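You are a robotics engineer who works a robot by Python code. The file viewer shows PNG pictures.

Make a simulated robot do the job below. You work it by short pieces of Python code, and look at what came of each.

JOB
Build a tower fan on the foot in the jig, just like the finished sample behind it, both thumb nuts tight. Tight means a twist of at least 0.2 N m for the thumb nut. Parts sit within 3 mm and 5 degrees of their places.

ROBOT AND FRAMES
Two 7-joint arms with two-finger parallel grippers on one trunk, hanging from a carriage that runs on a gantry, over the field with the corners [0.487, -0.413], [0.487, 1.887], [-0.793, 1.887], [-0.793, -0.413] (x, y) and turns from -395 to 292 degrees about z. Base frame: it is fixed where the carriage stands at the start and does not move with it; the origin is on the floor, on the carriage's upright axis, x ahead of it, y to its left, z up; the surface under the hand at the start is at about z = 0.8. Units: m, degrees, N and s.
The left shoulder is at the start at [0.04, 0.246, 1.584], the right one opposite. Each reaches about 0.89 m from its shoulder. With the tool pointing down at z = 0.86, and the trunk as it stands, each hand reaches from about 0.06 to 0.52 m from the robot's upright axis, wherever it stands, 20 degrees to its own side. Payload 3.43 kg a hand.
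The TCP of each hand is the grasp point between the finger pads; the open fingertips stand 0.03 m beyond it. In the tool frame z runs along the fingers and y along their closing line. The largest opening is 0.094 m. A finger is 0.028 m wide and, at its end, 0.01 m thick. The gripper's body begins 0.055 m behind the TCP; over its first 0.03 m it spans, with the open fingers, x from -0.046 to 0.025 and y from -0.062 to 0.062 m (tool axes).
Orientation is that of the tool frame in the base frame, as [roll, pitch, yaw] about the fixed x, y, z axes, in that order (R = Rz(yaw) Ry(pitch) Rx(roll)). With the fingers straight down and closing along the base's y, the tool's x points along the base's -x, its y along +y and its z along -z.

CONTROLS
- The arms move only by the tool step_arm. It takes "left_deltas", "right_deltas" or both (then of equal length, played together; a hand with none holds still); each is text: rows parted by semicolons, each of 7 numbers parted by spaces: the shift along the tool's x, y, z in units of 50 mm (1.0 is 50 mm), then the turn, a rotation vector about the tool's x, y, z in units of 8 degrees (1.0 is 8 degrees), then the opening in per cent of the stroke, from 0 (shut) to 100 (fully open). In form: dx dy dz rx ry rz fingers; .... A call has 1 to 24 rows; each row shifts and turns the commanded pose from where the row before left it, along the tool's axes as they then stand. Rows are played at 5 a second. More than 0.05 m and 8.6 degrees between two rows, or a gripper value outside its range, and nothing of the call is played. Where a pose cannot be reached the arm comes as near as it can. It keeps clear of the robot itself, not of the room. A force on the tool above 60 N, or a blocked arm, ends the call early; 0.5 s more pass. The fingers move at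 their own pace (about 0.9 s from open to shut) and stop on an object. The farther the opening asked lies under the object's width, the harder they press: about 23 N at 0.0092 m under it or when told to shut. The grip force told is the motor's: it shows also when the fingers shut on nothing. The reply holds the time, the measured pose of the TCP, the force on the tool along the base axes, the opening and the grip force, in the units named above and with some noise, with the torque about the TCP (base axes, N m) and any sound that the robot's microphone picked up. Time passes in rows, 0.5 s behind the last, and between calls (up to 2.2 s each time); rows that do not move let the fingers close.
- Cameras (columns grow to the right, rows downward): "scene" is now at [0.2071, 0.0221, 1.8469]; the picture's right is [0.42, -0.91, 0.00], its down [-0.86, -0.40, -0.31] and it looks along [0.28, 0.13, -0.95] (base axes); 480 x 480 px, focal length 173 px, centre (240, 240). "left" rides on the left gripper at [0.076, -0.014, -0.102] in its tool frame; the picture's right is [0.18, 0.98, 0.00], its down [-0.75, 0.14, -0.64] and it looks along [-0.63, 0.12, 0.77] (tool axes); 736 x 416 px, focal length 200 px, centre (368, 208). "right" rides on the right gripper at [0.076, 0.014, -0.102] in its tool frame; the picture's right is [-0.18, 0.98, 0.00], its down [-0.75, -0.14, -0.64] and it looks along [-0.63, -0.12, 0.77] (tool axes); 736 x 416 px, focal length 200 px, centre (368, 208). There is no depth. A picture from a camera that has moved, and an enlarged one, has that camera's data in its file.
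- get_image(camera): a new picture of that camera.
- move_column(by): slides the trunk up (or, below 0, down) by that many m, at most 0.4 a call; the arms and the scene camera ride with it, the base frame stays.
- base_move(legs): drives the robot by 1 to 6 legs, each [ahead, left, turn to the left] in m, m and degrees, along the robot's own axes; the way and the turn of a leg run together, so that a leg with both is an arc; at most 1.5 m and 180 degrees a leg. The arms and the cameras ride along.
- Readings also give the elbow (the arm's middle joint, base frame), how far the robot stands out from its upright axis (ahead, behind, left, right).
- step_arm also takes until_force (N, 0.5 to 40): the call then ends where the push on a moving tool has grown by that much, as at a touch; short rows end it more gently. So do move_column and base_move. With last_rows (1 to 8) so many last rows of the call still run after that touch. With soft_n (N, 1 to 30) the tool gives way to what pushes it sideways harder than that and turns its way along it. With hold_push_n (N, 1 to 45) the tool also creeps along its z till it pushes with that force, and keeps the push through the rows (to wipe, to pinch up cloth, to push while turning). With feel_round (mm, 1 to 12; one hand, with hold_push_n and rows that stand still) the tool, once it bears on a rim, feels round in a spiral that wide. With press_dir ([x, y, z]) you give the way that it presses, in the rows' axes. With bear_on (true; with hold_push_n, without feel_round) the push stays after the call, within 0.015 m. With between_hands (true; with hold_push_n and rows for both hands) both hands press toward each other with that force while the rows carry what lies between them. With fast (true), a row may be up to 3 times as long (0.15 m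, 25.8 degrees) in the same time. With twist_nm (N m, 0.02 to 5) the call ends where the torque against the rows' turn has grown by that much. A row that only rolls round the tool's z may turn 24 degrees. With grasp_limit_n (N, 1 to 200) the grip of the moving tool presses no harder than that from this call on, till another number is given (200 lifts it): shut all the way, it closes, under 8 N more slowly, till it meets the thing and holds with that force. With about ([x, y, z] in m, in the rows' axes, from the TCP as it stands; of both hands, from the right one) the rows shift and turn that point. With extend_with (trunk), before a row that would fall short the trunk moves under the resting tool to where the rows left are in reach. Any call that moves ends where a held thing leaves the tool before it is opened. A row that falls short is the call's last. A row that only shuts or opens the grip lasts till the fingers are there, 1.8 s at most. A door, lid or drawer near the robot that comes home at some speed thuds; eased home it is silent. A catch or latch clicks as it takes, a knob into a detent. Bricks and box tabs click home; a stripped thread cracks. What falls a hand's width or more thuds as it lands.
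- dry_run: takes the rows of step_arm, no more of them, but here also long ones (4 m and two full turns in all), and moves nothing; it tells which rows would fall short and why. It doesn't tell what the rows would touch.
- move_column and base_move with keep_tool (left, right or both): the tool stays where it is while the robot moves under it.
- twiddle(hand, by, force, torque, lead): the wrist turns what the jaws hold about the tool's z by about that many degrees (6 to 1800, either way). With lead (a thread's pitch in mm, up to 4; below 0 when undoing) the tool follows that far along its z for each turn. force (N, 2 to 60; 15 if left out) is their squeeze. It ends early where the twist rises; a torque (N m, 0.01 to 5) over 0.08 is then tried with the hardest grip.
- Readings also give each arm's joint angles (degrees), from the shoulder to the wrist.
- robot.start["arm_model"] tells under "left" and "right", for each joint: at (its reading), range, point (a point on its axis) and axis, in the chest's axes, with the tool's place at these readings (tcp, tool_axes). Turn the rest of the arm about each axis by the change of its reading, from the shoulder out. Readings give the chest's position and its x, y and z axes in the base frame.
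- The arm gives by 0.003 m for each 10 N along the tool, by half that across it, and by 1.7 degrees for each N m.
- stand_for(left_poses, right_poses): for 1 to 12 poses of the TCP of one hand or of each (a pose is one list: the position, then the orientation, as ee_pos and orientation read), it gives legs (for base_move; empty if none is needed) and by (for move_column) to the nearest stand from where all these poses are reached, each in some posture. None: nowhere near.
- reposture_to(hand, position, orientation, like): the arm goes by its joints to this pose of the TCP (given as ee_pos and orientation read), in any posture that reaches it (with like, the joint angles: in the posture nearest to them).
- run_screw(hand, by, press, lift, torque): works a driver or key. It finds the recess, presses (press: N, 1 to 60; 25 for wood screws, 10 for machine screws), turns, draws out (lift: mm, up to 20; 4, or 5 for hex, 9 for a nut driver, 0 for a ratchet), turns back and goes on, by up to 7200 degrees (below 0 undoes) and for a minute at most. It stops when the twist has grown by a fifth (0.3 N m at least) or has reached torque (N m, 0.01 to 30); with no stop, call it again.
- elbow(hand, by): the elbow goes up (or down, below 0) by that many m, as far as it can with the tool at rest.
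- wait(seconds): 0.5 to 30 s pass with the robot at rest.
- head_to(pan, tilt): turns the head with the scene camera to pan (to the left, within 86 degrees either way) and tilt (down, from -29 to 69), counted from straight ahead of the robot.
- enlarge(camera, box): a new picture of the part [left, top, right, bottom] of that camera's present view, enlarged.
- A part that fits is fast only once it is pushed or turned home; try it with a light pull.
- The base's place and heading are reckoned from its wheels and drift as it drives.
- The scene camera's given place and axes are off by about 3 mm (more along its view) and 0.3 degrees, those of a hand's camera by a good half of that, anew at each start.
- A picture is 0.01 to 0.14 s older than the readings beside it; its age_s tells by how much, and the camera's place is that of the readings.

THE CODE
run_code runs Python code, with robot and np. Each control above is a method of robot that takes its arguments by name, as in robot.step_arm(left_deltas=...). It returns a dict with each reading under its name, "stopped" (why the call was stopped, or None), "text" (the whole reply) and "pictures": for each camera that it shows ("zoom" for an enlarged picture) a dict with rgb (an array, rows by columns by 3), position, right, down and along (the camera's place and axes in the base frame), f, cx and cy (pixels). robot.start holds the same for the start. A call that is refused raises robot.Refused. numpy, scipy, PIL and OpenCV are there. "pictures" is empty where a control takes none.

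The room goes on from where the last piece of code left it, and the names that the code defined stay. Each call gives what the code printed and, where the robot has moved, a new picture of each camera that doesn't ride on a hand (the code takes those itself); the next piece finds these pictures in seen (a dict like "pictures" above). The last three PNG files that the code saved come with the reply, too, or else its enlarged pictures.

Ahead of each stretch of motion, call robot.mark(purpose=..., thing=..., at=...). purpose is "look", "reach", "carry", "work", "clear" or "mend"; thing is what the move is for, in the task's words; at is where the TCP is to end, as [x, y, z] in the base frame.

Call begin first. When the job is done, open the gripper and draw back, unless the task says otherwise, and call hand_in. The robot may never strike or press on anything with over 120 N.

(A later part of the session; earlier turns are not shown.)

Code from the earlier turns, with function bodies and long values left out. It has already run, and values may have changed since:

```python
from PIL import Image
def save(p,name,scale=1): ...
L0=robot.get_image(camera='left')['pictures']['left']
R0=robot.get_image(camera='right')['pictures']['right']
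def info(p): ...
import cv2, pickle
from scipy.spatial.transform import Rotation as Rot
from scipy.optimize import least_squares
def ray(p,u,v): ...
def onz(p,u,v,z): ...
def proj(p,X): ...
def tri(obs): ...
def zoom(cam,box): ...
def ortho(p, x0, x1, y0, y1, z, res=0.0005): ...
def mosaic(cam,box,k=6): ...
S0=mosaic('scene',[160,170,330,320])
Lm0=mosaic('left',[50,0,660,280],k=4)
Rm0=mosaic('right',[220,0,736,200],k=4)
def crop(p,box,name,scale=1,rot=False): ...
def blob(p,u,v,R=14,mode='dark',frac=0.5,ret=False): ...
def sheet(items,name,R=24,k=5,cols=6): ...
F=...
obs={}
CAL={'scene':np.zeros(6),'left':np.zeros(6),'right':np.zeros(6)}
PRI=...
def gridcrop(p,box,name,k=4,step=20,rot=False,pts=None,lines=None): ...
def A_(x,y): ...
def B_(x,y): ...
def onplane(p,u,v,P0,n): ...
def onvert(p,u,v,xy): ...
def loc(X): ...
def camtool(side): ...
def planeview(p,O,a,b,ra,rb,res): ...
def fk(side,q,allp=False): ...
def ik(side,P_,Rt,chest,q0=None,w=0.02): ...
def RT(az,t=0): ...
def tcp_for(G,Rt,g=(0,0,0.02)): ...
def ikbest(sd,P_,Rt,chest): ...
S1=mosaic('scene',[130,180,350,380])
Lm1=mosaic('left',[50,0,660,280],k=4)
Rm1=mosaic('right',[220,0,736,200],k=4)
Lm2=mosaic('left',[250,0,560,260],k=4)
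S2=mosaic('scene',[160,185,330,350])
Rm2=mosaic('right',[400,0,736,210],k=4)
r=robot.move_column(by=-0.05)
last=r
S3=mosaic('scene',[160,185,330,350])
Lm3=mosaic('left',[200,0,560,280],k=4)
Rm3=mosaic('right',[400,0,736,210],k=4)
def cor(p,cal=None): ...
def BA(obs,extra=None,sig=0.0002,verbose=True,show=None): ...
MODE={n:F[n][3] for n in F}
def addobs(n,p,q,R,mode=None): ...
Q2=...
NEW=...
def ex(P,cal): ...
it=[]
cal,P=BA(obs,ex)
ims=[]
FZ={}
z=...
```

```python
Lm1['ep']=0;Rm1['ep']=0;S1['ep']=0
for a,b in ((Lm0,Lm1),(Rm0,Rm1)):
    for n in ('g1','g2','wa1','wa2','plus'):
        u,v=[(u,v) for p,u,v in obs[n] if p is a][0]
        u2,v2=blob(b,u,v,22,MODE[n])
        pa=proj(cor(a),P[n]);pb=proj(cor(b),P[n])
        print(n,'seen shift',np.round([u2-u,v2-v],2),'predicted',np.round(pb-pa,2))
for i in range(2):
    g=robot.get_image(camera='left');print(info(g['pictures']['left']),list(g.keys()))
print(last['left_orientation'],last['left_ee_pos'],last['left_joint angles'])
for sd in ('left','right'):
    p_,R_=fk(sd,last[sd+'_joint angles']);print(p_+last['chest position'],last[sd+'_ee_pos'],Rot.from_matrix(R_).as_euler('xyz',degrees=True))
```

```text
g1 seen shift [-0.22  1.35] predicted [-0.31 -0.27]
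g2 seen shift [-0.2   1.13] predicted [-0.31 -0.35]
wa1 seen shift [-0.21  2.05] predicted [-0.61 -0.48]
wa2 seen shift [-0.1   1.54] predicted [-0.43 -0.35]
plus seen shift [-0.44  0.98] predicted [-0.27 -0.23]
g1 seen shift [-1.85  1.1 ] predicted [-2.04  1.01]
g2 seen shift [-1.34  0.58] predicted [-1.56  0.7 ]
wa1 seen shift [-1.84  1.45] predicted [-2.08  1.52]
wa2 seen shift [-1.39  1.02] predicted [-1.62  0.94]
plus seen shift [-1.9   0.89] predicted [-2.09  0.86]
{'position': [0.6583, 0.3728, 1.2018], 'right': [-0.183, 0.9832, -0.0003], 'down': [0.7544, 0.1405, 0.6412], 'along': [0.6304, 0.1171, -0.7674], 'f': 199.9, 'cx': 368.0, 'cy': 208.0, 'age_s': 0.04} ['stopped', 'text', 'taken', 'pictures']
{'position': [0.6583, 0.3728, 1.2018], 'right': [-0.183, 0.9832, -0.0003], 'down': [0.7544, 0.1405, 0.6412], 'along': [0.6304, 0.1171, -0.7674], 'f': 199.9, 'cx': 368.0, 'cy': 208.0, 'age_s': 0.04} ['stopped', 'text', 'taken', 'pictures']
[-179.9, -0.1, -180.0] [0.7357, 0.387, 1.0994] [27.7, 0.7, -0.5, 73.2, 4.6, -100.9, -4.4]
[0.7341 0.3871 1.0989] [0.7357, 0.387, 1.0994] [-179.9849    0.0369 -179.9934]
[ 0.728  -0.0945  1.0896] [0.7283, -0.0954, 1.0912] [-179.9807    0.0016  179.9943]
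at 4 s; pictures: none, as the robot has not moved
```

```python
def nomcam(sd):
    s=-1 if sd=='left' else 1
    a=np.radians(10.58)*s;e=np.radians(39.9)
    h=np.array([-np.cos(a),-np.sin(a),0]);al=h*np.cos(np.pi/2-e)+np.array([0,0,1])*np.sin(np.pi/2-e)
    rt=np.array([-np.sin(a),np.cos(a),0]);dn=np.cross(al,rt)
    return np.array([0.076,0.0142*s,-0.102]),np.stack([rt,dn,al],1)
print(nomcam('left'))
def camR(p):
    Rm=np.stack([p['right'],p['down'],p['along']],1).astype(float);U,_,Vt=np.linalg.svd(Rm);return U@Vt
def toolpose(p):
    c,Rc_=nomcam(p['cam']);Rt=camR(p)@Rc_.T;return np.array(p['position'])-Rt@c,Rt
def intool(p):
    c,Rc_=nomcam(p['cam']);q=dict(p);q['position']=c;q['right'],q['down'],q['along']=Rc_.T;q['ep']=1;q.pop('dlt',None);return q
FING=[(intool(FZ['left',0]),392,126,1,-1),(intool(FZ['left',0]),395,329,-1,-1),(intool(FZ['left',1]),310,86,1,1),(intool(FZ['left',1]),231,259,-1,1),
(intool(FZ['right',0]),439,88,1,-1),(intool(FZ['right',0]),516,267,-1,-1),(intool(FZ['right',1]),299,130,1,1),(intool(FZ['right',1]),295,339,-1,1)]
def corf(p,cal,d=None):
    th=cal[p['cam']]+(0 if d is None else d);Rm=camR(p)
    R2=Rm@Rot.from_rotvec(th[3:]).as_matrix();pos=np.array(p['position'])+Rm@th[:3]
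    if p.get('ep',1)==0:
        Ro=Rot.from_rotvec(cal['odo'][3:]).as_matrix();pos=Ro@pos+cal['odo'][:3];R2=Ro@R2
    return pos,R2
def cor(p,cal=None,own=False):
    pos,R2=corf(p,cal or CAL,p.get('dlt') if own else None);q=dict(p);q['position']=pos;q['right'],q['down'],q['along']=R2.T;return q
def BA(obs,extra=None,sig=0.00015,verbose=True,show=None):
    names=list(obs);cams=list(CAL);nc=6*len(cams);pics=[];pi={};I=[];J=[];D=[]
    for j,n in enumerate(names):
        for p,u,v in obs[n]:
            key=(p['cam'],tuple(np.round(p['position'],4)),tuple(np.round(p['right'],4)))
            if key not in pi: pi[key]=len(pics);pics.append([p])
            else: pics[pi[key]].append(p)
            d=np.array([(u-p['cx'])/p['f'],(v-p['cy'])/p['f'],1]);I.append(pi[key]);J.append(j);D.append(d/np.linalg.norm(d))
    I,J,D=np.array(I),np.array(J),np.array(D);m=len(pics)
    Rm=np.array([camR(p[0]) for p in pics]);Pm=np.array([p[0]['position'] for p in pics]);ci=np.array([cams.index(p[0]['cam']) for p in pics]);ep=np.array([p[0].get('ep',1)==0 for p in pics])
    sl=np.array([np.r_[[.00025]*3,np.radians([.05]*3)]*(0.4 if p[0]['cam']=='scene' else 1) for p in pics])
    X0=[P[n] if n in P else (tri([(cor(p),u,v) for p,u,v in obs[n]])[0] if len(obs[n])>1 else onz(cor(obs[n][0][0]),obs[n][0][1],obs[n][0][2],0.82)) for n in names]
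    x0=np.r_[np.concatenate([CAL[c] for c in cams]),np.ravel(X0),np.zeros(6*m),[.0133,.047,.03]];k=nc+3*len(names)
    FD=np.array([[(u-p['cx'])/p['f'],(v-p['cy'])/p['f'],1] for p,u,v,a,b in FING]);FD/=np.linalg.norm(FD,axis=1)[:,None]
    FR=np.array([camR(f_[0]) for f_ in FING]);FP=np.array([f_[0]['position'] for f_ in FING]);FC=np.array([cams.index(f_[0]['cam']) for f_ in FING]);FS=np.array([[f_[3],f_[4],1] for f_ in FING])
    pr=np.concatenate([PRI[c] for c in cams])
    def unpack(x): return {c:x[6*i:6*i+6] for i,c in enumerate(cams)},{n:x[nc+3*i:nc+3+3*i] for i,n in enumerate(names)}
    def f(x):
        cal,Pp=unpack(x);C=x[:nc].reshape(-1,6);X=x[nc:k].reshape(-1,3);dl=x[k:-3].reshape(-1,6);th=C[ci]+dl
        R2=Rm@Rot.from_rotvec(th[:,3:]).as_matrix();pos=Pm+np.einsum('nij,nj->ni',Rm,th[:,:3])
        Ro=Rot.from_rotvec(cal['odo'][3:]).as_matrix();pos[ep]=pos[ep]@Ro.T+cal['odo'][:3];R2[ep]=Ro@R2[ep]
        d=np.einsum('nij,nj->ni',R2[I],D);e=X[J]-pos[I];e-=d*(e*d).sum(1)[:,None]
        tf=C[FC];d=np.einsum('nij,nj->ni',FR@Rot.from_rotvec(tf[:,3:]).as_matrix(),FD);g=FS*x[-3:]-FP-np.einsum('nij,nj->ni',FR,tf[:,:3]);g-=d*(g*d).sum(1)[:,None]
        r=[x[:nc]/pr,(dl/sl).ravel(),e.ravel()/sig,g.ravel()/0.0002,(x[-3:]-[.0135,.047,.03])/[.0006,.0007,.0007]]
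        if extra: r.append(np.array(extra(Pp,cal)).ravel())
        return np.concatenate(r)
    s=least_squares(f,x0,x_scale=0.001,loss='soft_l1',f_scale=2.5)
    cal,Pp=unpack(s.x);C=np.linalg.pinv(s.jac.T@s.jac);sd=np.sqrt(np.diag(C))
    for ps,d in zip(pics,s.x[k:-3].reshape(-1,6)):
        for p in ps: p['dlt']=d
    if verbose:
        print('finger',s.x[-3:],'cost',round(s.cost,1),'n',len(I))
        for i,c in enumerate(cams): print(c,np.round(cal[c][:3]*1000,2),np.round(np.degrees(cal[c][3:]),2),'sd',np.round(sd[6*i:6*i+3]*1000,2),np.round(np.degrees(sd[6*i+3:6*i+6]),2))
        for i,n in enumerate(names):
            if show is None or n in show: print(n,Pp[n],np.round(sd[nc+3*i:nc+3+3*i]*1000,1),[round(float(np.linalg.norm(np.cross(Pp[n]-ray(cor(p,cal),u,v)[0],ray(cor(p,cal),u,v)[1])))*1000,1) for p,u,v in obs[n]])
    return cal,Pp
p,u,v=obs['srL'][-1];obs['srL'][-1]=(p,u-2.2,v+1.2)
cal,P=BA(obs,ex);CAL.update(cal)
for p in (S0,S2,S3,Lm0,Lm2,Lm3,Rm0,Rm2,Rm3): print(p['cam'],np.round(p['dlt'][:3]*1000,2),np.round(np.degrees(p['dlt'][3:]),3))
```

```text
(array([ 0.076 , -0.0142, -0.102 ]), array([[ 0.1836, -0.7541, -0.6305],
       [ 0.983 ,  0.1409,  0.1178],
       [ 0.    , -0.6414,  0.7672]]))
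finger [0.0138 0.0476 0.0298] cost 47.7 n 108
scene [-1.24 -4.54 11.87] [ 0.42 -0.08  0.5 ] sd [1.37 0.9  1.14] [0.06 0.08 0.06]
left [-1.26 -0.57 -0.01] [-0.24  0.03 -0.2 ] sd [0.25 0.45 1.07] [0.08 0.08 0.06]
right [-1.59 -0.25  0.38] [0.19 0.15 0.  ] sd [0.22 0.47 1.07] [0.1  0.07 0.05]
odo [-0.06  0.06  0.  ] [ 0.   -0.    0.01] sd [0.37 0.47 0.01] [0.   0.   0.03]
g1 [0.64   0.246  0.8191] [0.7 0.4 1.3] [0.2, 0.2, 1.1, 0.0, 1.1, 0.1]
g2 [0.7059 0.1818 0.8191] [0.7 0.3 1.3] [0.2, 0.2, 0.9, 0.1, 0.9, 1.2, 0.2, 1.1, 0.4]
wa1 [0.5438 0.104  0.833 ] [0.7 0.4 1.2] [0.2, 0.1, 0.8, 0.1, 0.1]
wa2 [0.6356 0.099  0.833 ] [0.7 0.4 1.2] [0.1, 0.2, 0.8, 0.1, 0.1]
wb1 [0.5217 0.3166 0.833 ] [0.7 0.4 1.3] [0.2, 0.2, 0.1, 0.1]
plus [0.6854 0.3295 0.8155] [0.7 0.4 1.3] [0.4, 0.3, 1.1, 0.1, 1.0, 1.4, 0.2, 1.0]
js [0.4851 0.2499 0.8079] [0.7 0.4 1.4] [0.2, 0.5, 0.1, 0.3]
sp1 [0.5995 0.3028 0.8248] [0.7 0.4 1.3] [0.3, 0.1, 1.0, 0.2, 0.2]
sp2 [0.5528 0.257  0.8248] [0.7 0.4 1.3] [0.1, 0.2, 0.9, 0.1, 0.1]
sp3 [0.5137 0.0543 0.8249] [0.7 0.4 1.3] [0.2, 0.2, 0.7, 0.0, 0.2]
wb2 [0.5088 0.4078 0.833 ] [0.7 0.5 1.2] [0.1, 0.2, 0.1]
t1 [0.4173 0.339  0.8238] [0.7 0.6 1.6] [0.2, 0.1, 0.2]
t2 [0.3594 0.4105 0.8238] [0.7 0.7 1.6] [0.1, 0.2]
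pn2 [0.3652 0.475  0.8061] [0.8 0.8 1.6] [0.1]
sp4 [0.3237 0.0658 0.8248] [0.7 0.6 1.3] [0.2, 0.1, 0.2]
sp5 [ 0.3626 -0.0583  0.8292] [0.7 0.7 1.6] [0.2, 0.1, 0.1]
sp6 [ 0.3734 -0.2185  0.8248] [0.8 0.8 1.3] [0.1, 0.1]
n1 [ 0.386  -0.1136  0.8188] [0.8 0.7 1.5] [0.1, 0.0, 0.2]
n2 [ 0.383  -0.1692  0.8188] [0.8 0.7 1.5] [0.2, 0.1, 0.2]
fplus [0.3928 0.1134 0.8155] [0.7 0.5 1.3] [0.1, 0.1, 0.1]
rodL [0.4658 0.2135 1.0259] [0.6 0.5 1.1] [0.3, 0.2]
rodR [0.4659 0.1214 1.0259] [0.6 0.5 1.1] [0.2, 0.2]
j2 [0.4853 0.0857 0.8079] [0.7 0.5 1.4] [0.2, 0.2, 0.1]
j3 [0.3804 0.0855 0.8079] [0.7 0.6 1.4] [0.5, 0.2, 0.2]
j4 [0.3802 0.2498 0.8079] [0.7 0.5 1.4] [0.2, 0.3, 0.2]
p1 [0.3484 0.0348 0.8044] [0.7 0.6 1.5] [0.2, 0.1, 0.1]
p2 [ 0.3485 -0.199   0.8044] [0.8 0.8 1.5] [0.2, 0.1, 0.1]
srR [0.755  0.3529 1.0259] [0.7 0.3 1.1] [1.0, 0.2, 0.0, 0.9]
srL [0.7359 0.4428 1.0259] [0.7 0.4 1.1] [1.0, 0.2, 0.7]
scene [0.03 0.   0.01] [-0.002  0.008  0.004]
scene [-0.02 -0.   -0.02] [-0.001 -0.004 -0.001]
scene [-0.01 -0.    0.01] [ 0.005 -0.005 -0.001]
left [ 0.1   0.06 -0.16] [ 0.017 -0.001  0.002]
left [-0.6  -0.28  0.01] [ 0.019 -0.039 -0.036]
left [0.41 0.22 0.22] [-0.06   0.05   0.011]
right [ 0.08  0.06 -0.12] [-0.001  0.054  0.048]
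right [-0.2  -0.14  0.06] [ 0.02  -0.059 -0.084]
right [ 0.07  0.06 -0.02] [-0.009  0.017  0.022]
at 4 s; pictures: none, as the robot has not moved
```

```python
def top(p,c,half,z,res=0.0002,grid=0.01,marks=(),raw=False,az=0):
    hx,hy=(half,half) if np.isscalar(half) else half
    q=p if raw else cor(p)
    a=np.radians(az);e1=np.array([np.cos(a),np.sin(a),0]);e2=np.array([-np.sin(a),np.cos(a),0])
    n1,n2=int(round(2*hx/res)),int(round(2*hy/res))
    A,B=np.meshgrid(hx-(np.arange(n1)+.5)*res,hy-(np.arange(n2)+.5)*res,indexing='ij')
    X=np.array([c[0],c[1],z])+A[...,None]*e1+B[...,None]*e2
    uv=proj(q,X).astype('float32')
    im=cv2.remap(np.asarray(p['rgb']),uv[...,0]-0.5,uv[...,1]-0.5,cv2.INTER_CUBIC).copy()
    if grid:
        ov=im.copy()
        for k in range(-int(hx/grid),int(hx/grid)+1):
            y=int(round((hx-k*grid)/res-.5));cv2.line(ov,(0,y),(n2,y),(255,255,0) if k else (255,0,255),1)
        for k in range(-int(hy/grid),int(hy/grid)+1):
            x=int(round((hy-k*grid)/res-.5));cv2.line(ov,(x,0),(x,n1),(255,255,0) if k else (255,0,255),1)
        im=cv2.addWeighted(im,0.6,ov,0.4,0)
    for m in marks:
        d=np.array([m[0]-c[0],m[1]-c[1],0]);cv2.circle(im,(int(round(((hy-d@e2)/res-.5)*16)),int(round(((hx-d@e1)/res-.5)*16))),int(m[2]/res*16),(255,0,0),1,cv2.LINE_AA,4)
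    return im
def sv(name,*rows):
    rs=[]
    for r_ in rows:
        h=max(i.shape[0] for i in r_);rs.append(np.hstack([np.pad(i,((0,h-i.shape[0]),(0,4),(0,0))) for i in r_]))
    w=max(i.shape[1] for i in rs);Image.fromarray(np.vstack([np.pad(i,((0,4),(0,w-i.shape[1]),(0,0))) for i in rs])).save(name)
sv('a.png',[top(S0,(0.391,0.1675),0.05,0.828),top(S3,(0.391,0.1675),0.05,0.828)],[top(S0,(0.469,-0.181),0.05,0.826),top(S3,(0.469,-0.181),0.05,0.826)])
sv('b.png',[top(S0,(0.453,0.054),0.05,0.811,az=27.7),top(S3,(0.453,0.054),0.05,0.811,az=27.7)],[top(S0,(0.459,-0.098),0.05,0.813,az=25.2),top(S3,(0.459,-0.098),0.05,0.813,az=25.2)])
z=zoom('left',[310,20,432,89]);z['cam']='left';save(z,'c.png',2);ZH=z
```

```text
at 4 s; pictures: a.png, b.png, c.png
```

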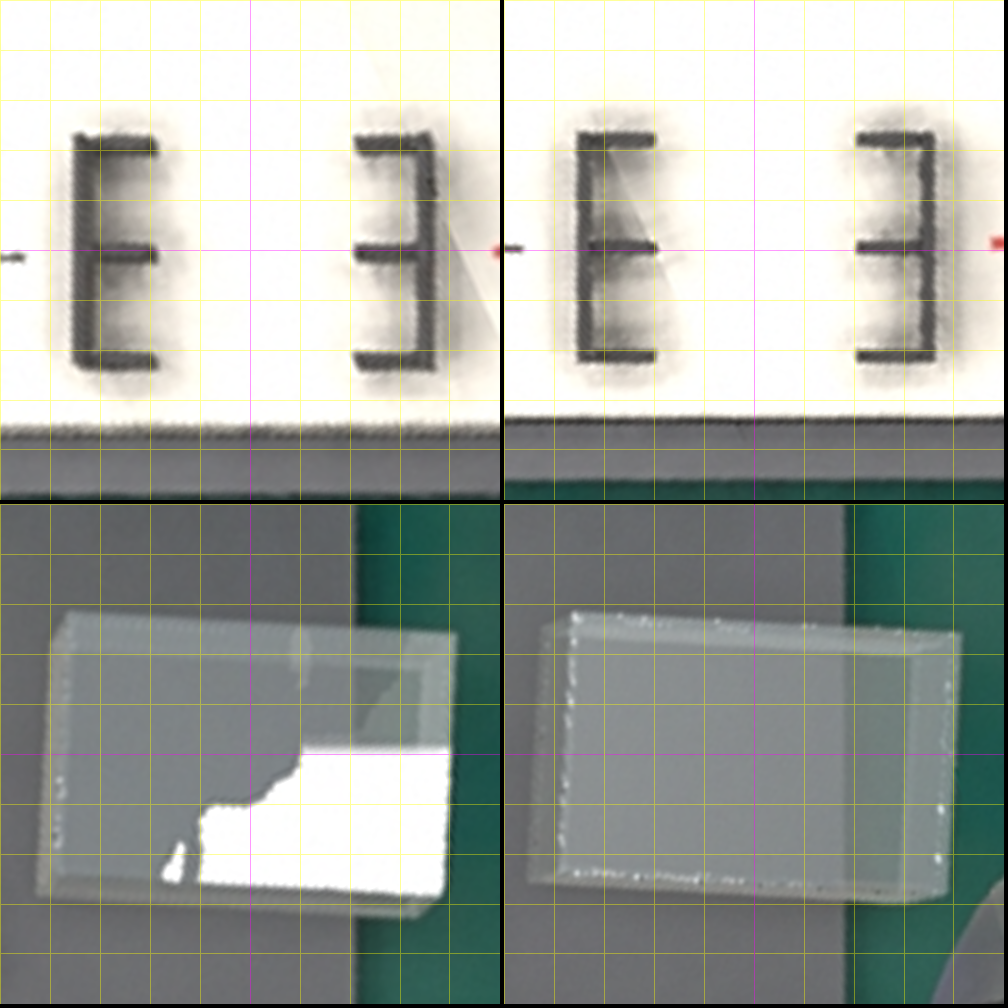

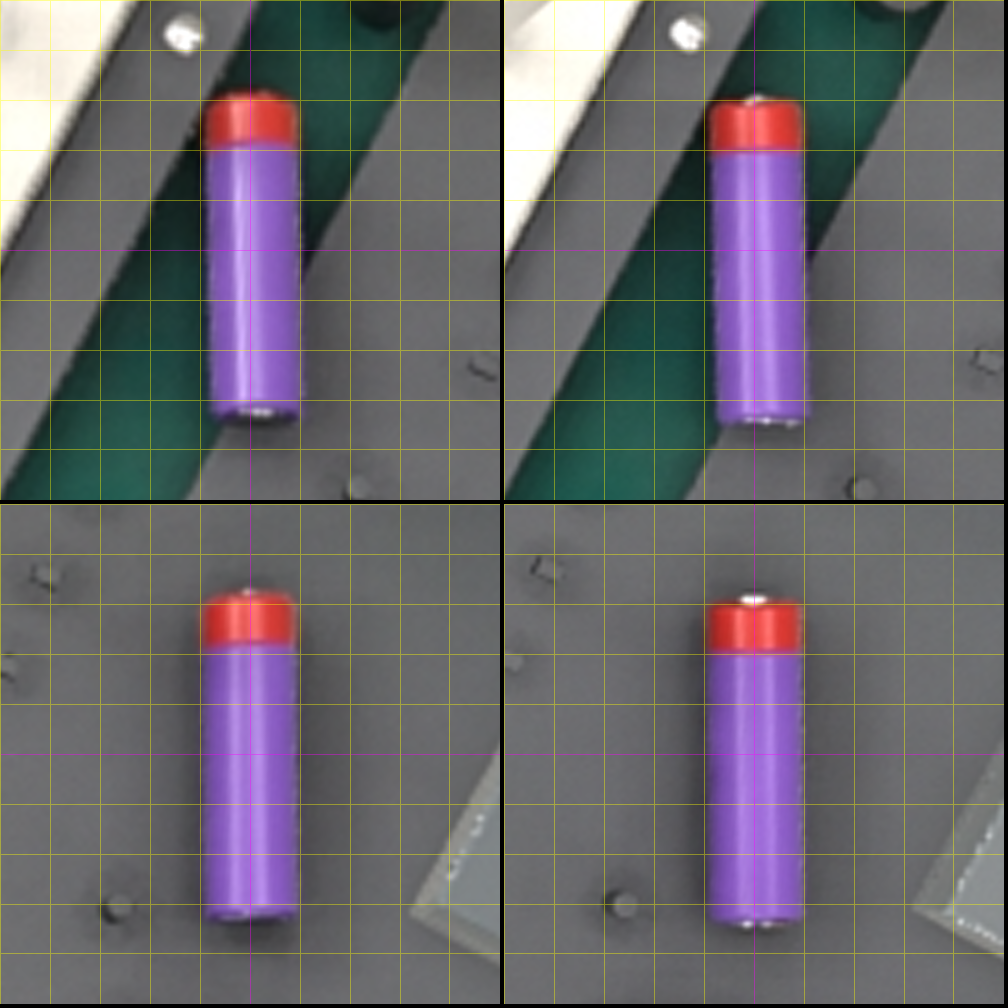

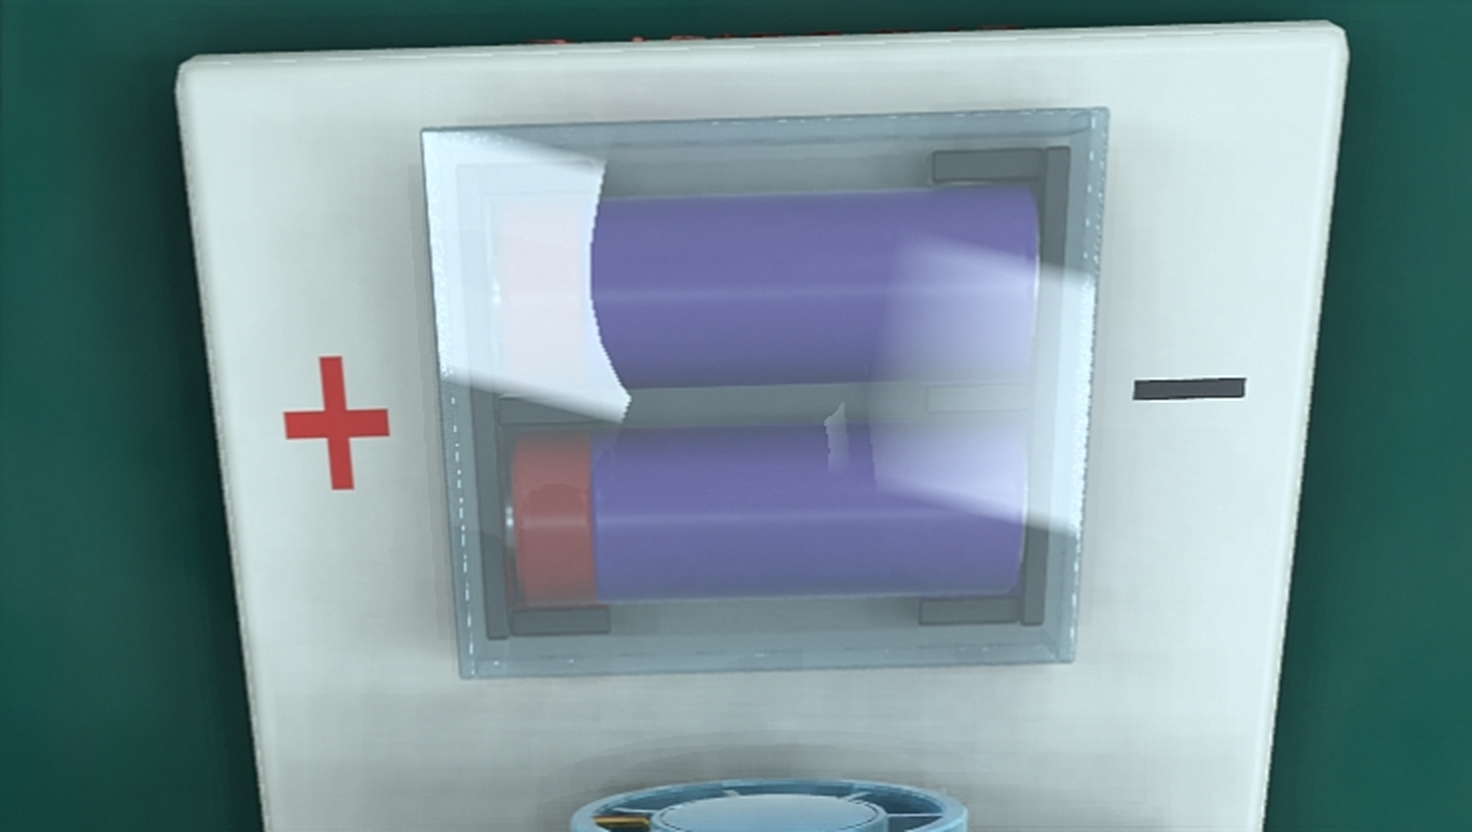

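```python
Z=np.array([0,0,1.])
def pose(sd):
    p=robot.get_image(camera=sd)['pictures'][sd];p['cam']=sd;return toolpose(p)
GRIP={'left':100.,'right':100.}
def gp(w): return float(np.clip(w/0.094*100,0,100))
def slerp(Ra,Rb,t): return Ra@Rot.from_rotvec(Rot.from_matrix(Ra.T@Rb).as_rotvec()*t).as_matrix()
def lerp(a,b,t): return (a[0]+(b[0]-a[0])*t,slerp(a[1],b[1],t),a[2]+(b[2]-a[2])*t)
def cost(a,b,vs=0.042,va=7.6): return max(np.linalg.norm(a[0]-b[0])/vs,np.degrees(Rot.from_matrix(a[1].T@b[1]).magnitude())/va)
def plan(sd,wps,start=None,vs=0.042,va=7.6,acc=0.38,blend=0.045,n=None):
    # wps: (pos,R,grip or None[,blend radius]); corners are rounded
    st=start or (*pose(sd),GRIP[sd]);W=[st];B=[0]
    for w in wps:
        W.append((np.array(w[0],float),w[1] if w[1] is not None else W[-1][1],W[-1][2] if len(w)<3 or w[2] is None else w[2]));B.append(w[3] if len(w)>3 else blend)
    L=[max(np.linalg.norm(W[i+1][0]-W[i][0]),1e-6) for i in range(len(W)-1)]
    dense=[];cur=W[0]
    for i in range(1,len(W)):
        if i<len(W)-1:
            fa=min(B[i]/L[i-1],0.5 if i>1 else 0.8);fb=min(B[i]/L[i],0.5 if i<len(W)-2 else 0.8)
            a=lerp(W[i],W[i-1],fa);b=lerp(W[i],W[i+1],fb)
            dense+=[lerp(cur,a,t) for t in np.linspace(0,1,25)]
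            dense+=[lerp(lerp(a,W[i],t),lerp(W[i],b,t),t) for t in np.linspace(0,1,20)];cur=b
        else: dense+=[lerp(cur,W[i],t) for t in np.linspace(0,1,25)]
    s=np.r_[0,np.cumsum([cost(dense[i],dense[i+1],vs,va)+1e-9 for i in range(len(dense)-1)])]
    def prof(k): return np.array([min(1,acc*(i+1),acc*0.8*(k-i-0.4)) for i in range(k)])
    k=1
    while prof(k).sum()<s[-1]: k+=1
    if n: k=max(k,n)
    ss=np.cumsum(prof(k));ss=ss/ss[-1]*s[-1];out=[st]
    for x in ss:
        j=min(np.searchsorted(s,x,side='right')-1,len(dense)-2);out.append(lerp(dense[j],dense[j+1],min(1,(x-s[j])/(s[j+1]-s[j]))))
    return out
def rows(tr):
    o=[]
    for a,b in zip(tr[:-1],tr[1:]):
        d=a[1].T@(b[0]-a[0])/0.05;w=np.degrees(Rot.from_matrix(a[1].T@b[1]).as_rotvec())/8
        o.append(' '.join(f'{x:.4f}' for x in np.r_[d,w])+f' {b[2]:.1f}')
    return '; '.join(o)
LOG=[]
def brief(r,sds):
    for sd in sds:
        print(sd,'t',r['time_s'],'F',r[sd+'_ft_force'],'M',r[sd+'_moment'],'open',r[sd+'_opening'],'grip',r[sd+'_grasp_force'],'q',r[sd+'_joint angles'],'chest z',r['chest position'][2])
    known=('time_s','left_','right_','trunk travel','robot x','stands out','chest ','head pan')
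    for l in r['text'].split('\n'):
        if not l.startswith(known) or 'mean' in l: print('  >>',l)
    if r['stopped']: print('  STOPPED',r['stopped'])
def go(left=None,right=None,quiet=False,**kw):
    global last
    trs={k:list(v) for k,v in (('left',left),('right',right)) if v is not None}
    n=max(len(t) for t in trs.values())
    for t in trs.values(): t+=[t[-1]]*(n-len(t))
    assert n<=25,n
    r=robot.step_arm(**{k+'_deltas':rows(t) for k,t in trs.items()},**kw);last=r
    if not quiet: brief(r,trs)
    for sd,t in trs.items():
        GRIP[sd]=t[-1][2];p,Rm=pose(sd);LOG.append((sd,p,Rm,r[sd+'_ee_pos'],r[sd+'_orientation']))
        if not quiet: print('  at',p,'err mm',np.round((p-t[-1][0])*1000,1),'deg',np.round(np.degrees(Rot.from_matrix(Rm@t[-1][1].T).as_rotvec()),2),'rows',n-1)
    return r
def boxpts(xr,yr,zr,st=0.005):
    g=[np.linspace(a,b,max(2,int((b-a)/st)+1)) for a,b in (xr,yr,zr)];X=np.stack(np.meshgrid(*g,indexing='ij'),-1);m=np.zeros(X.shape[:3],bool);m[[0,-1]]=1;m[:,[0,-1]]=1;m[:,:,[0,-1]]=1;return X[m]
def handpts(sd,g):
    h=g/100*0.047;s=-1 if sd=='left' else 1;D={}
    f=np.vstack([boxpts((-.014,.014),(h,h+.010),(0,.03),.0035),boxpts((-.014,.014),(h,h+.017),(-.055,0))]);D['finger']=np.vstack([f,f*[1,-1,1]])
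    D['body']=boxpts((-.046,.025),(-.062,.062),(-.115,-.055))
    c,Rc_=nomcam(sd);D['cam']=np.vstack([boxpts((-.023,.023),(-.023,.023),(-.028,.003))@Rc_.T+c,boxpts((.02,.08),(-.02,.02),(-.135,-.115))])
    a=np.linspace(0,2*np.pi,40);D['wrist']=np.array([[r_*np.cos(t),r_*np.sin(t),z] for z,r_ in [(-.12,.04),(-.135,.04),(-.15,.045),(-.16,.055),(-.175,.063),(-.19,.066),(-.21,.062),(-.225,.05)] for t in a])
    return D
WORLD={}
def wbox(n,c,size,z0,z1,az=0): WORLD[n]=('b',np.array(c[:2],float),np.array(size)/2,z0,z1,np.radians(az))
def wcyl(n,c,r_,z0,z1): WORLD[n]=('c',np.array(c[:2],float),r_,z0,z1,0)
def wsad(n,a,b,z0,z1):
    d=b-a;wbox(n,(a+b)/2,(.116,.044),z0,z1,np.degrees(np.arctan2(d[1],d[0])))
def sdf(o,X):
    k,c,s,z0,z1,az=o;d=X[:,:2]-c;dz=np.maximum(z0-X[:,2],X[:,2]-z1)
    if k=='b':
        d=d@np.array([[np.cos(az),-np.sin(az)],[np.sin(az),np.cos(az)]]);q=np.c_[np.abs(d)-s,dz]
    else: q=np.c_[np.linalg.norm(d,axis=1)-s,dz]
    return np.linalg.norm(np.maximum(q,0),axis=1)+np.minimum(q.max(1),0)
def check(sd,tr,skip=(),held=None,lim=0.015):
    best={};pts=[tr[0]]
    for a,b in zip(tr[:-1],tr[1:]): pts+=[lerp(a,b,t) for t in (1/3,2/3,1)]
    cache={}
    for i,(p,Rm,g) in enumerate(pts):
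        gk=round(g/3)
        if gk not in cache: cache[gk]=handpts(sd,g)
        D=dict(cache[gk])
        if held is not None: D['held']=held
        for part,X in D.items():
            Xw=X@Rm.T+p
            for n,o in WORLD.items():
                if n in skip or (part,n) in skip: continue
                if sdf(o,p[None])[0]>0.26: continue
                d=sdf(o,Xw).min()
                if d<best.get((part,n),(lim,))[0]: best[part,n]=(d,i/3)
    print(sd,len(tr)-1,'rows; near:',', '.join(f'{k[0]}-{k[1]} {v[0]*1000:.0f}mm@{v[1]:.0f}' for k,v in sorted(best.items(),key=lambda kv:kv[1][0])) or 'none')
def dry(left=None,right=None):
    trs={k:list(v) for k,v in (('left',left),('right',right)) if v is not None};n=max(len(t) for t in trs.values())
    for t in trs.values(): t+=[t[-1]]*(n-len(t))
    print(robot.dry_run(**{k+'_deltas':rows(t) for k,t in trs.items()})['text'])
wbox('table',(0.63,0.3),(0.68,2.5),0.7,0.80);wbox('wall',(1.02,0.3),(0.1,3),0,2)
wbox('foot',(0.432,0.1675),(.151,.14),.8,.816);wbox('jig',(0.4325,0.1675),(.176,.184),.8,.809)
wcyl('rodL',P['rodL'],.003,.8,1.026);wcyl('rodR',P['rodR'],.003,.8,1.026)
wbox('holder',(0.3915,0.1672),(.0455,.0715),.8,.8285)
wbox('plate',(0.481,-0.082),(.282,.251),.8,.804)
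wsad('grey',P['g1'],P['g2'],.8,.82);wsad('wA',P['wa1'],P['wa2'],.8,.833);wsad('wB',P['wb1'],P['wb2'],.8,.833);wsad('teal',P['t1'],P['t2'],.8,.824)
wbox('panel',(0.40,0.505),(.116,.044),.8,.812,41)
for i in range(1,7): wcyl(f'sp{i}',P[f'sp{i}'],.007,.8,P[f'sp{i}'][2]+.001)
for n,y in (('fy',0.004),('fg',-0.081),('fb',-0.166)): wbox(n,(0.585,y),(.07,.056),.8,.862)
wbox('cell1',(0.4515,0.052),(.065,.018),.8,.822,28.5);wbox('cell2',(0.4575,-0.099),(.065,.018),.8,.8225,25.5)
wbox('cover',(0.469,-0.183),(.052,.078),.8,.826,-3.3)
wcyl('n1',P['n1'],.014,.8,.819);wcyl('n2',P['n2'],.014,.8,.819);wcyl('knob',(0.324,-0.221),.013,.8,.82)
wbox('bin',(0.752,-0.05),(.14,.195),.8,.84)
sc=(P['srR']+P['srL'])/2;wbox('sample',sc,(.07,.122),.8,1.045,12);wbox('sfoot',sc[:2]-0.034*np.array([.978,.208]),(.15,.14),.8,.84,12)
wbox('board',(0.82,0.80),(.16,.48),.8,1.12);wbox('tray',(0.56,0.73),(.34,.27),.8,.88);wcyl('burnt',(0.59,-0.425),.03,.8,.87)
Rg=RT(298.5,8);G=np.array([0.4515,0.0522,0.8117])
pre=tcp_for(G+[0,0,0.05],Rg,(0,0,0.031))
tr=plan('right',[(pre+[0.03,-0.03,0.07],slerp(pose('right')[1],Rg,0.85),gp(0.08)),(pre,Rg,gp(0.08))]);check('right',tr)
r=robot.dry_run(right_deltas=rows(tr));print(r)
```

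```text
right 19 rows; near: none
{'stopped': None, 'text': 'every row is in reach', 'every row is in reach': '', 'pictures': {}}
at 4 s; pictures: scene
```

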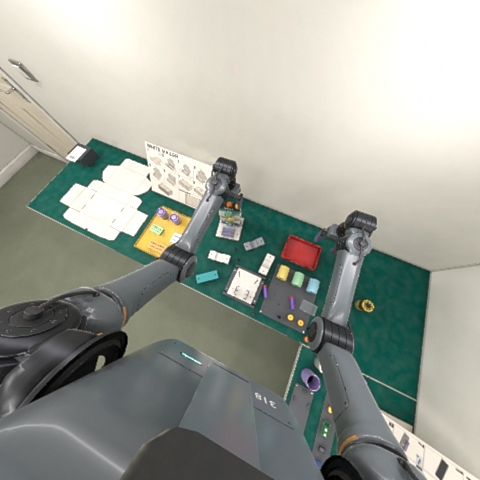

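```python
def azof(d): return np.degrees(np.arctan2(d[1],d[0]))
TIP=(0,0,0.03)
azg=azof(P['g1']-P['g2']);RgL=RT(azg,36)
Gg=np.array([P['g1'][0],P['g1'][1],0.8115])
preL=tcp_for(Gg+[0,0,0.06],RgL,TIP)
trL=plan('left',[((0.615,0.33,1.085),slerp(pose('left')[1],RgL,0.35),gp(0.066),0.09),(preL,RgL,gp(0.066))],n=len(tr)-1);check('left',trL)
check('left',plan('left',[(tcp_for(Gg,RgL,TIP),RgL,gp(0.066))],start=trL[-1]),skip=[('finger','grey')])
dry(trL,tr)
robot.mark(purpose='reach',thing='first cell (right hand) and grey saddle (left hand)',at=pre.round(3).tolist())
r=go(left=trL,right=tr)
def snap(sd,box,k=4):
    p=mosaic(sd,box,k);p['cam']=sd;return p
Ra=snap('right',[150,0,600,260],3);La=snap('left',[150,0,600,260],3)
save(Ra,'a.png');save(La,'b.png')
Sa=snap('scene',[160,185,330,350],6);save(Sa,'c.png')
```

```text
left 19 rows; near: none
left 4 rows; near: finger-sfoot 3mm@3, finger-table 3mm@4
every row is in reach
left t 8.6 F [0.0, -0.5, -0.1] M [-0.01, -0.02, 0.01] open 0.0662 grip 0.0 q [1.4, -8.4, 11.2, 69.0, -29.4, -43.8, -31.5] chest z 1.5347
right t 8.6 F [-0.1, 0.0, 0.6] M [0.0, 0.04, -0.02] open 0.0799 grip 0.1 q [-6.2, 5.7, -21.0, 84.0, -41.5, -73.3, -57.1] chest z 1.5347
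  >> left joints allow a turn about the tool's z of: [270.0, -10.0]
  >> right joints allow a turn about the tool's z of: [130.0, -220.0]
  at [0.6291 0.2579 0.8955] err mm [ 1.7 -0.4 -0.3] deg [0.13 0.2  0.2 ] rows 19
  at [0.4546 0.048  0.8931] err mm [ 1.  -0.4  0.7] deg [-0.    0.26  0.35] rows 19
at 9 s; pictures: scene, a.png, b.png, c.png
```

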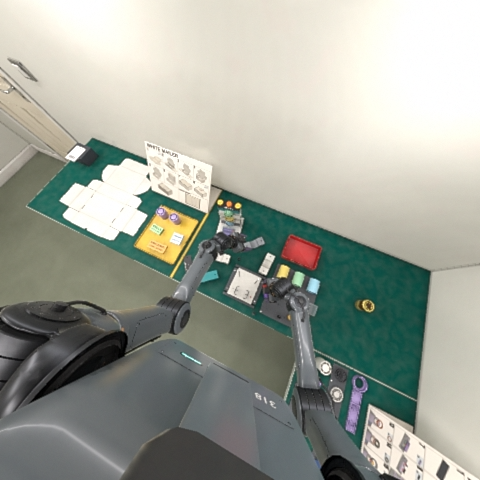

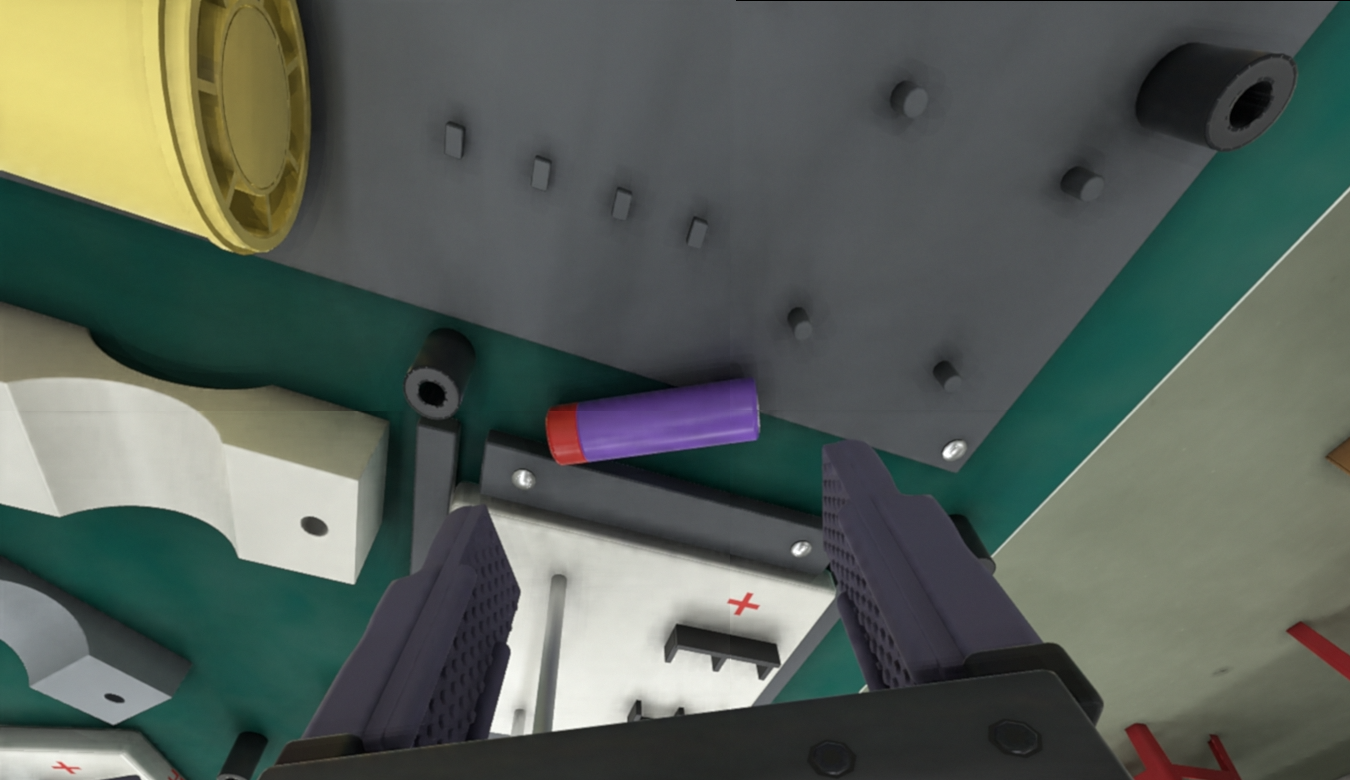

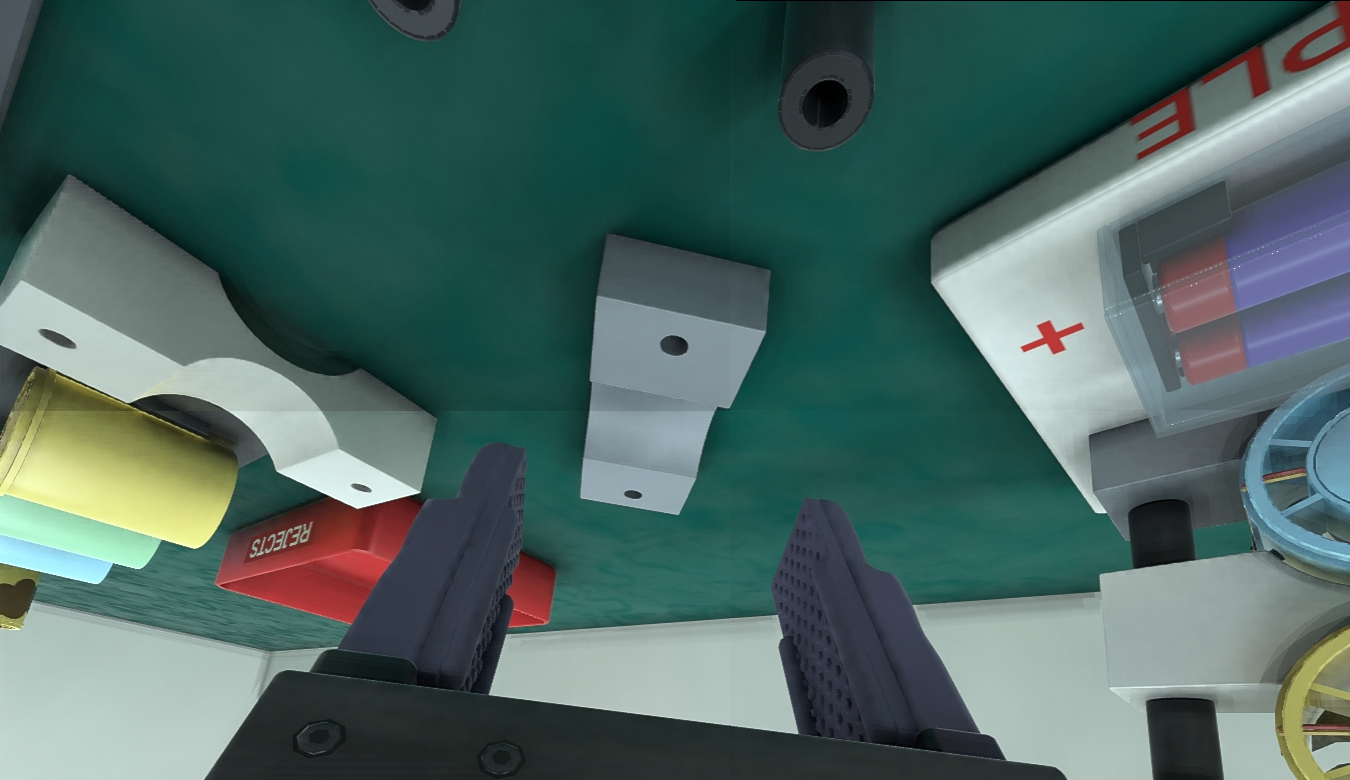

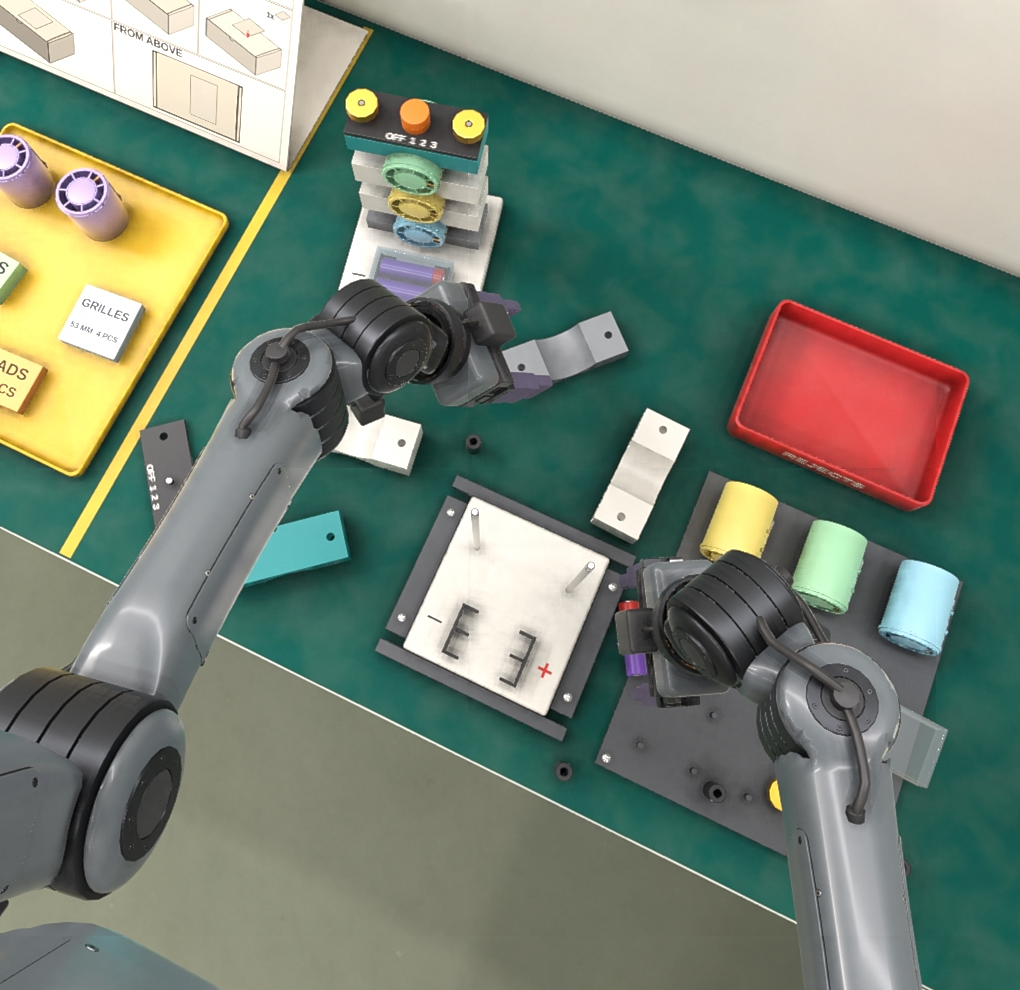

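```python
it=[]
for n,R in (('wa1',22),('sp3',19),('j2',18),('j3',16),('p1',18),('fplus',22),('g1',14),('sp5',34)):
    addobs(n,Ra,proj(cor(Ra),P[n]),R)
for n,R in (('g1',22),('g2',13),('wa1',26),('wa2',15),('plus',42),('sp1',38)):
    addobs(n,La,proj(cor(La),P[n]),R)
addobs('pn1',Sa,(164,436),8,'dark');addobs('pn1',Lm0,(1204/.6,54/.6),22,'dark');addobs('srL',Sa,proj(cor(Sa),P['srL']),4,'none');obs['srL'].pop()
sheet(it,'a.png',R=30,k=3,cols=8)
cal,P=BA(obs,ex,show=['g1','g2','wa1','wa2','sp1','sp3','sp5','j2','j3','fplus','plus','pn1','pn2','rodL','rodR']);CAL.update(cal)
crop(Sa,(300,260,570,450),'b.png',5)
def cylw(c,ax,r_,L,n=40):
    ax=np.asarray(ax,float);ax=ax/np.linalg.norm(ax);a=np.cross(ax,Z) if abs(ax[2])<0.9 else np.cross(ax,[1,0,0]);a/=np.linalg.norm(a);b=np.cross(ax,a);t=np.linspace(0,2*np.pi,n)
    ring=r_*(np.cos(t)[:,None]*a+np.sin(t)[:,None]*b);return [np.asarray(c)+ring+ax*L/2,np.asarray(c)+ring-ax*L/2]
def boxw(c,size,Rm=np.eye(3)):
    s=np.array(size)/2;sq=np.array([[1,1],[1,-1],[-1,-1],[-1,1],[1,1]]);o=[np.c_[sq*s[:2],np.full(5,k*s[2])] for k in (1,-1)]+[np.array([[*(q*s[:2]),s[2]],[*(q*s[:2]),-s[2]]]) for q in sq[:4]]
    return [x@Rm.T+np.asarray(c) for x in o]
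def overlay(p,wires,k=1,box=None,own=False,raw=False,col=(255,0,255),rot=False):
    q=p if raw else cor(p,own=own);a=np.asarray(p['rgb']);l,t=0,0
    if box is not None: l,t,r_,b=[int(x) for x in box];l=max(l,0);t=max(t,0);a=a[t:b,l:r_]
    a=cv2.resize(a,None,fx=k,fy=k,interpolation=cv2.INTER_CUBIC).copy()
    for w in wires: cv2.polylines(a,[np.round(((proj(q,w)-[l,t])*k-.5)*16).astype('int32')],False,col,1,cv2.LINE_AA,4)
    return a[::-1,::-1].copy() if rot else a
def around(p,X,R,Rv=None,raw=False):
    u,v=proj(p if raw else cor(p),X);Rv=Rv or R;return (u-R,v-Rv,u+R,v+Rv)
def dirv(az,el=0): a,e=np.radians([az,el]);return np.array([np.cos(a)*np.cos(e),np.sin(a)*np.cos(e),np.sin(e)])
c1=np.array([0.4512,0.0520,0.8115]);w=cylw(c1,dirv(28.8,-4.5),.0091,.064)
sv('c.png',[overlay(Ra,w,4,around(Ra,c1,150,80),own=True)],[overlay(S3,w,6,around(S3,c1,50)),overlay(S0,w,6,around(S0,c1,50))])
```

```text
finger [0.0138 0.0475 0.0297] cost 68.0 n 124
scene [-0.89 -4.68 13.11] [ 0.42 -0.08  0.47] sd [1.18 0.79 0.82] [0.04 0.07 0.04]
left [-1.27 -0.52  0.08] [-0.23  0.04 -0.23] sd [0.22 0.4  0.42] [0.06 0.07 0.04]
right [-1.41 -0.24  0.56] [0.21 0.12 0.02] sd [0.18 0.43 0.4 ] [0.07 0.06 0.04]
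odo [0.37 0.18 0.  ] [ 0.   -0.    0.01] sd [0.32 0.37 0.01] [0.   0.   0.02]
g1 [0.6402 0.2458 0.8198] [0.3 0.2 0.4] [0.2, 0.3, 1.5, 0.0, 1.4, 0.2, 0.3, 0.7]
g2 [0.706  0.1817 0.8198] [0.3 0.2 0.4] [0.2, 0.5, 1.4, 0.1, 1.2, 0.9, 0.2, 0.9, 0.7, 0.8]
wa1 [0.5442 0.104  0.8337] [0.3 0.2 0.5] [0.1, 0.3, 1.2, 0.1, 0.2, 0.5, 0.6]
wa2 [0.6359 0.099  0.8337] [0.3 0.2 0.5] [0.1, 0.4, 1.3, 0.1, 0.2, 0.8]
plus [0.6855 0.3291 0.8162] [0.3 0.3 0.5] [0.4, 0.2, 1.5, 0.1, 1.4, 1.1, 0.2, 0.8, 0.8]
sp1 [0.5997 0.3024 0.8256] [0.3 0.2 0.5] [0.2, 0.3, 1.4, 0.1, 0.2, 0.6]
sp3 [0.5142 0.0544 0.8256] [0.3 0.2 0.5] [0.2, 0.4, 1.1, 0.0, 0.2, 0.5]
pn2 [0.3658 0.4742 0.8068] [0.5 0.5 1.1] [0.1]
sp5 [ 0.3635 -0.0581  0.8299] [0.3 0.4 0.6] [0.2, 0.1, 0.1, 0.2]
fplus [0.3934 0.1133 0.8163] [0.3 0.3 0.5] [0.1, 0.1, 0.1, 0.4]
rodL [0.4664 0.2133 1.0262] [0.3 0.3 0.6] [0.2, 0.2]
rodR [0.4664 0.1214 1.0262] [0.3 0.3 0.6] [0.2, 0.1]
j2 [0.4859 0.0857 0.8092] [0.3 0.3 0.5] [0.1, 0.2, 0.3, 0.8]
j3 [0.3812 0.0856 0.8093] [0.3 0.3 0.5] [0.3, 0.3, 0.3, 0.9]
pn1 [0.4368 0.5323 0.806 ] [0.6 1.  1.6] [0.1, 0.3]
at 9 s; pictures: a.png, b.png, c.png
```

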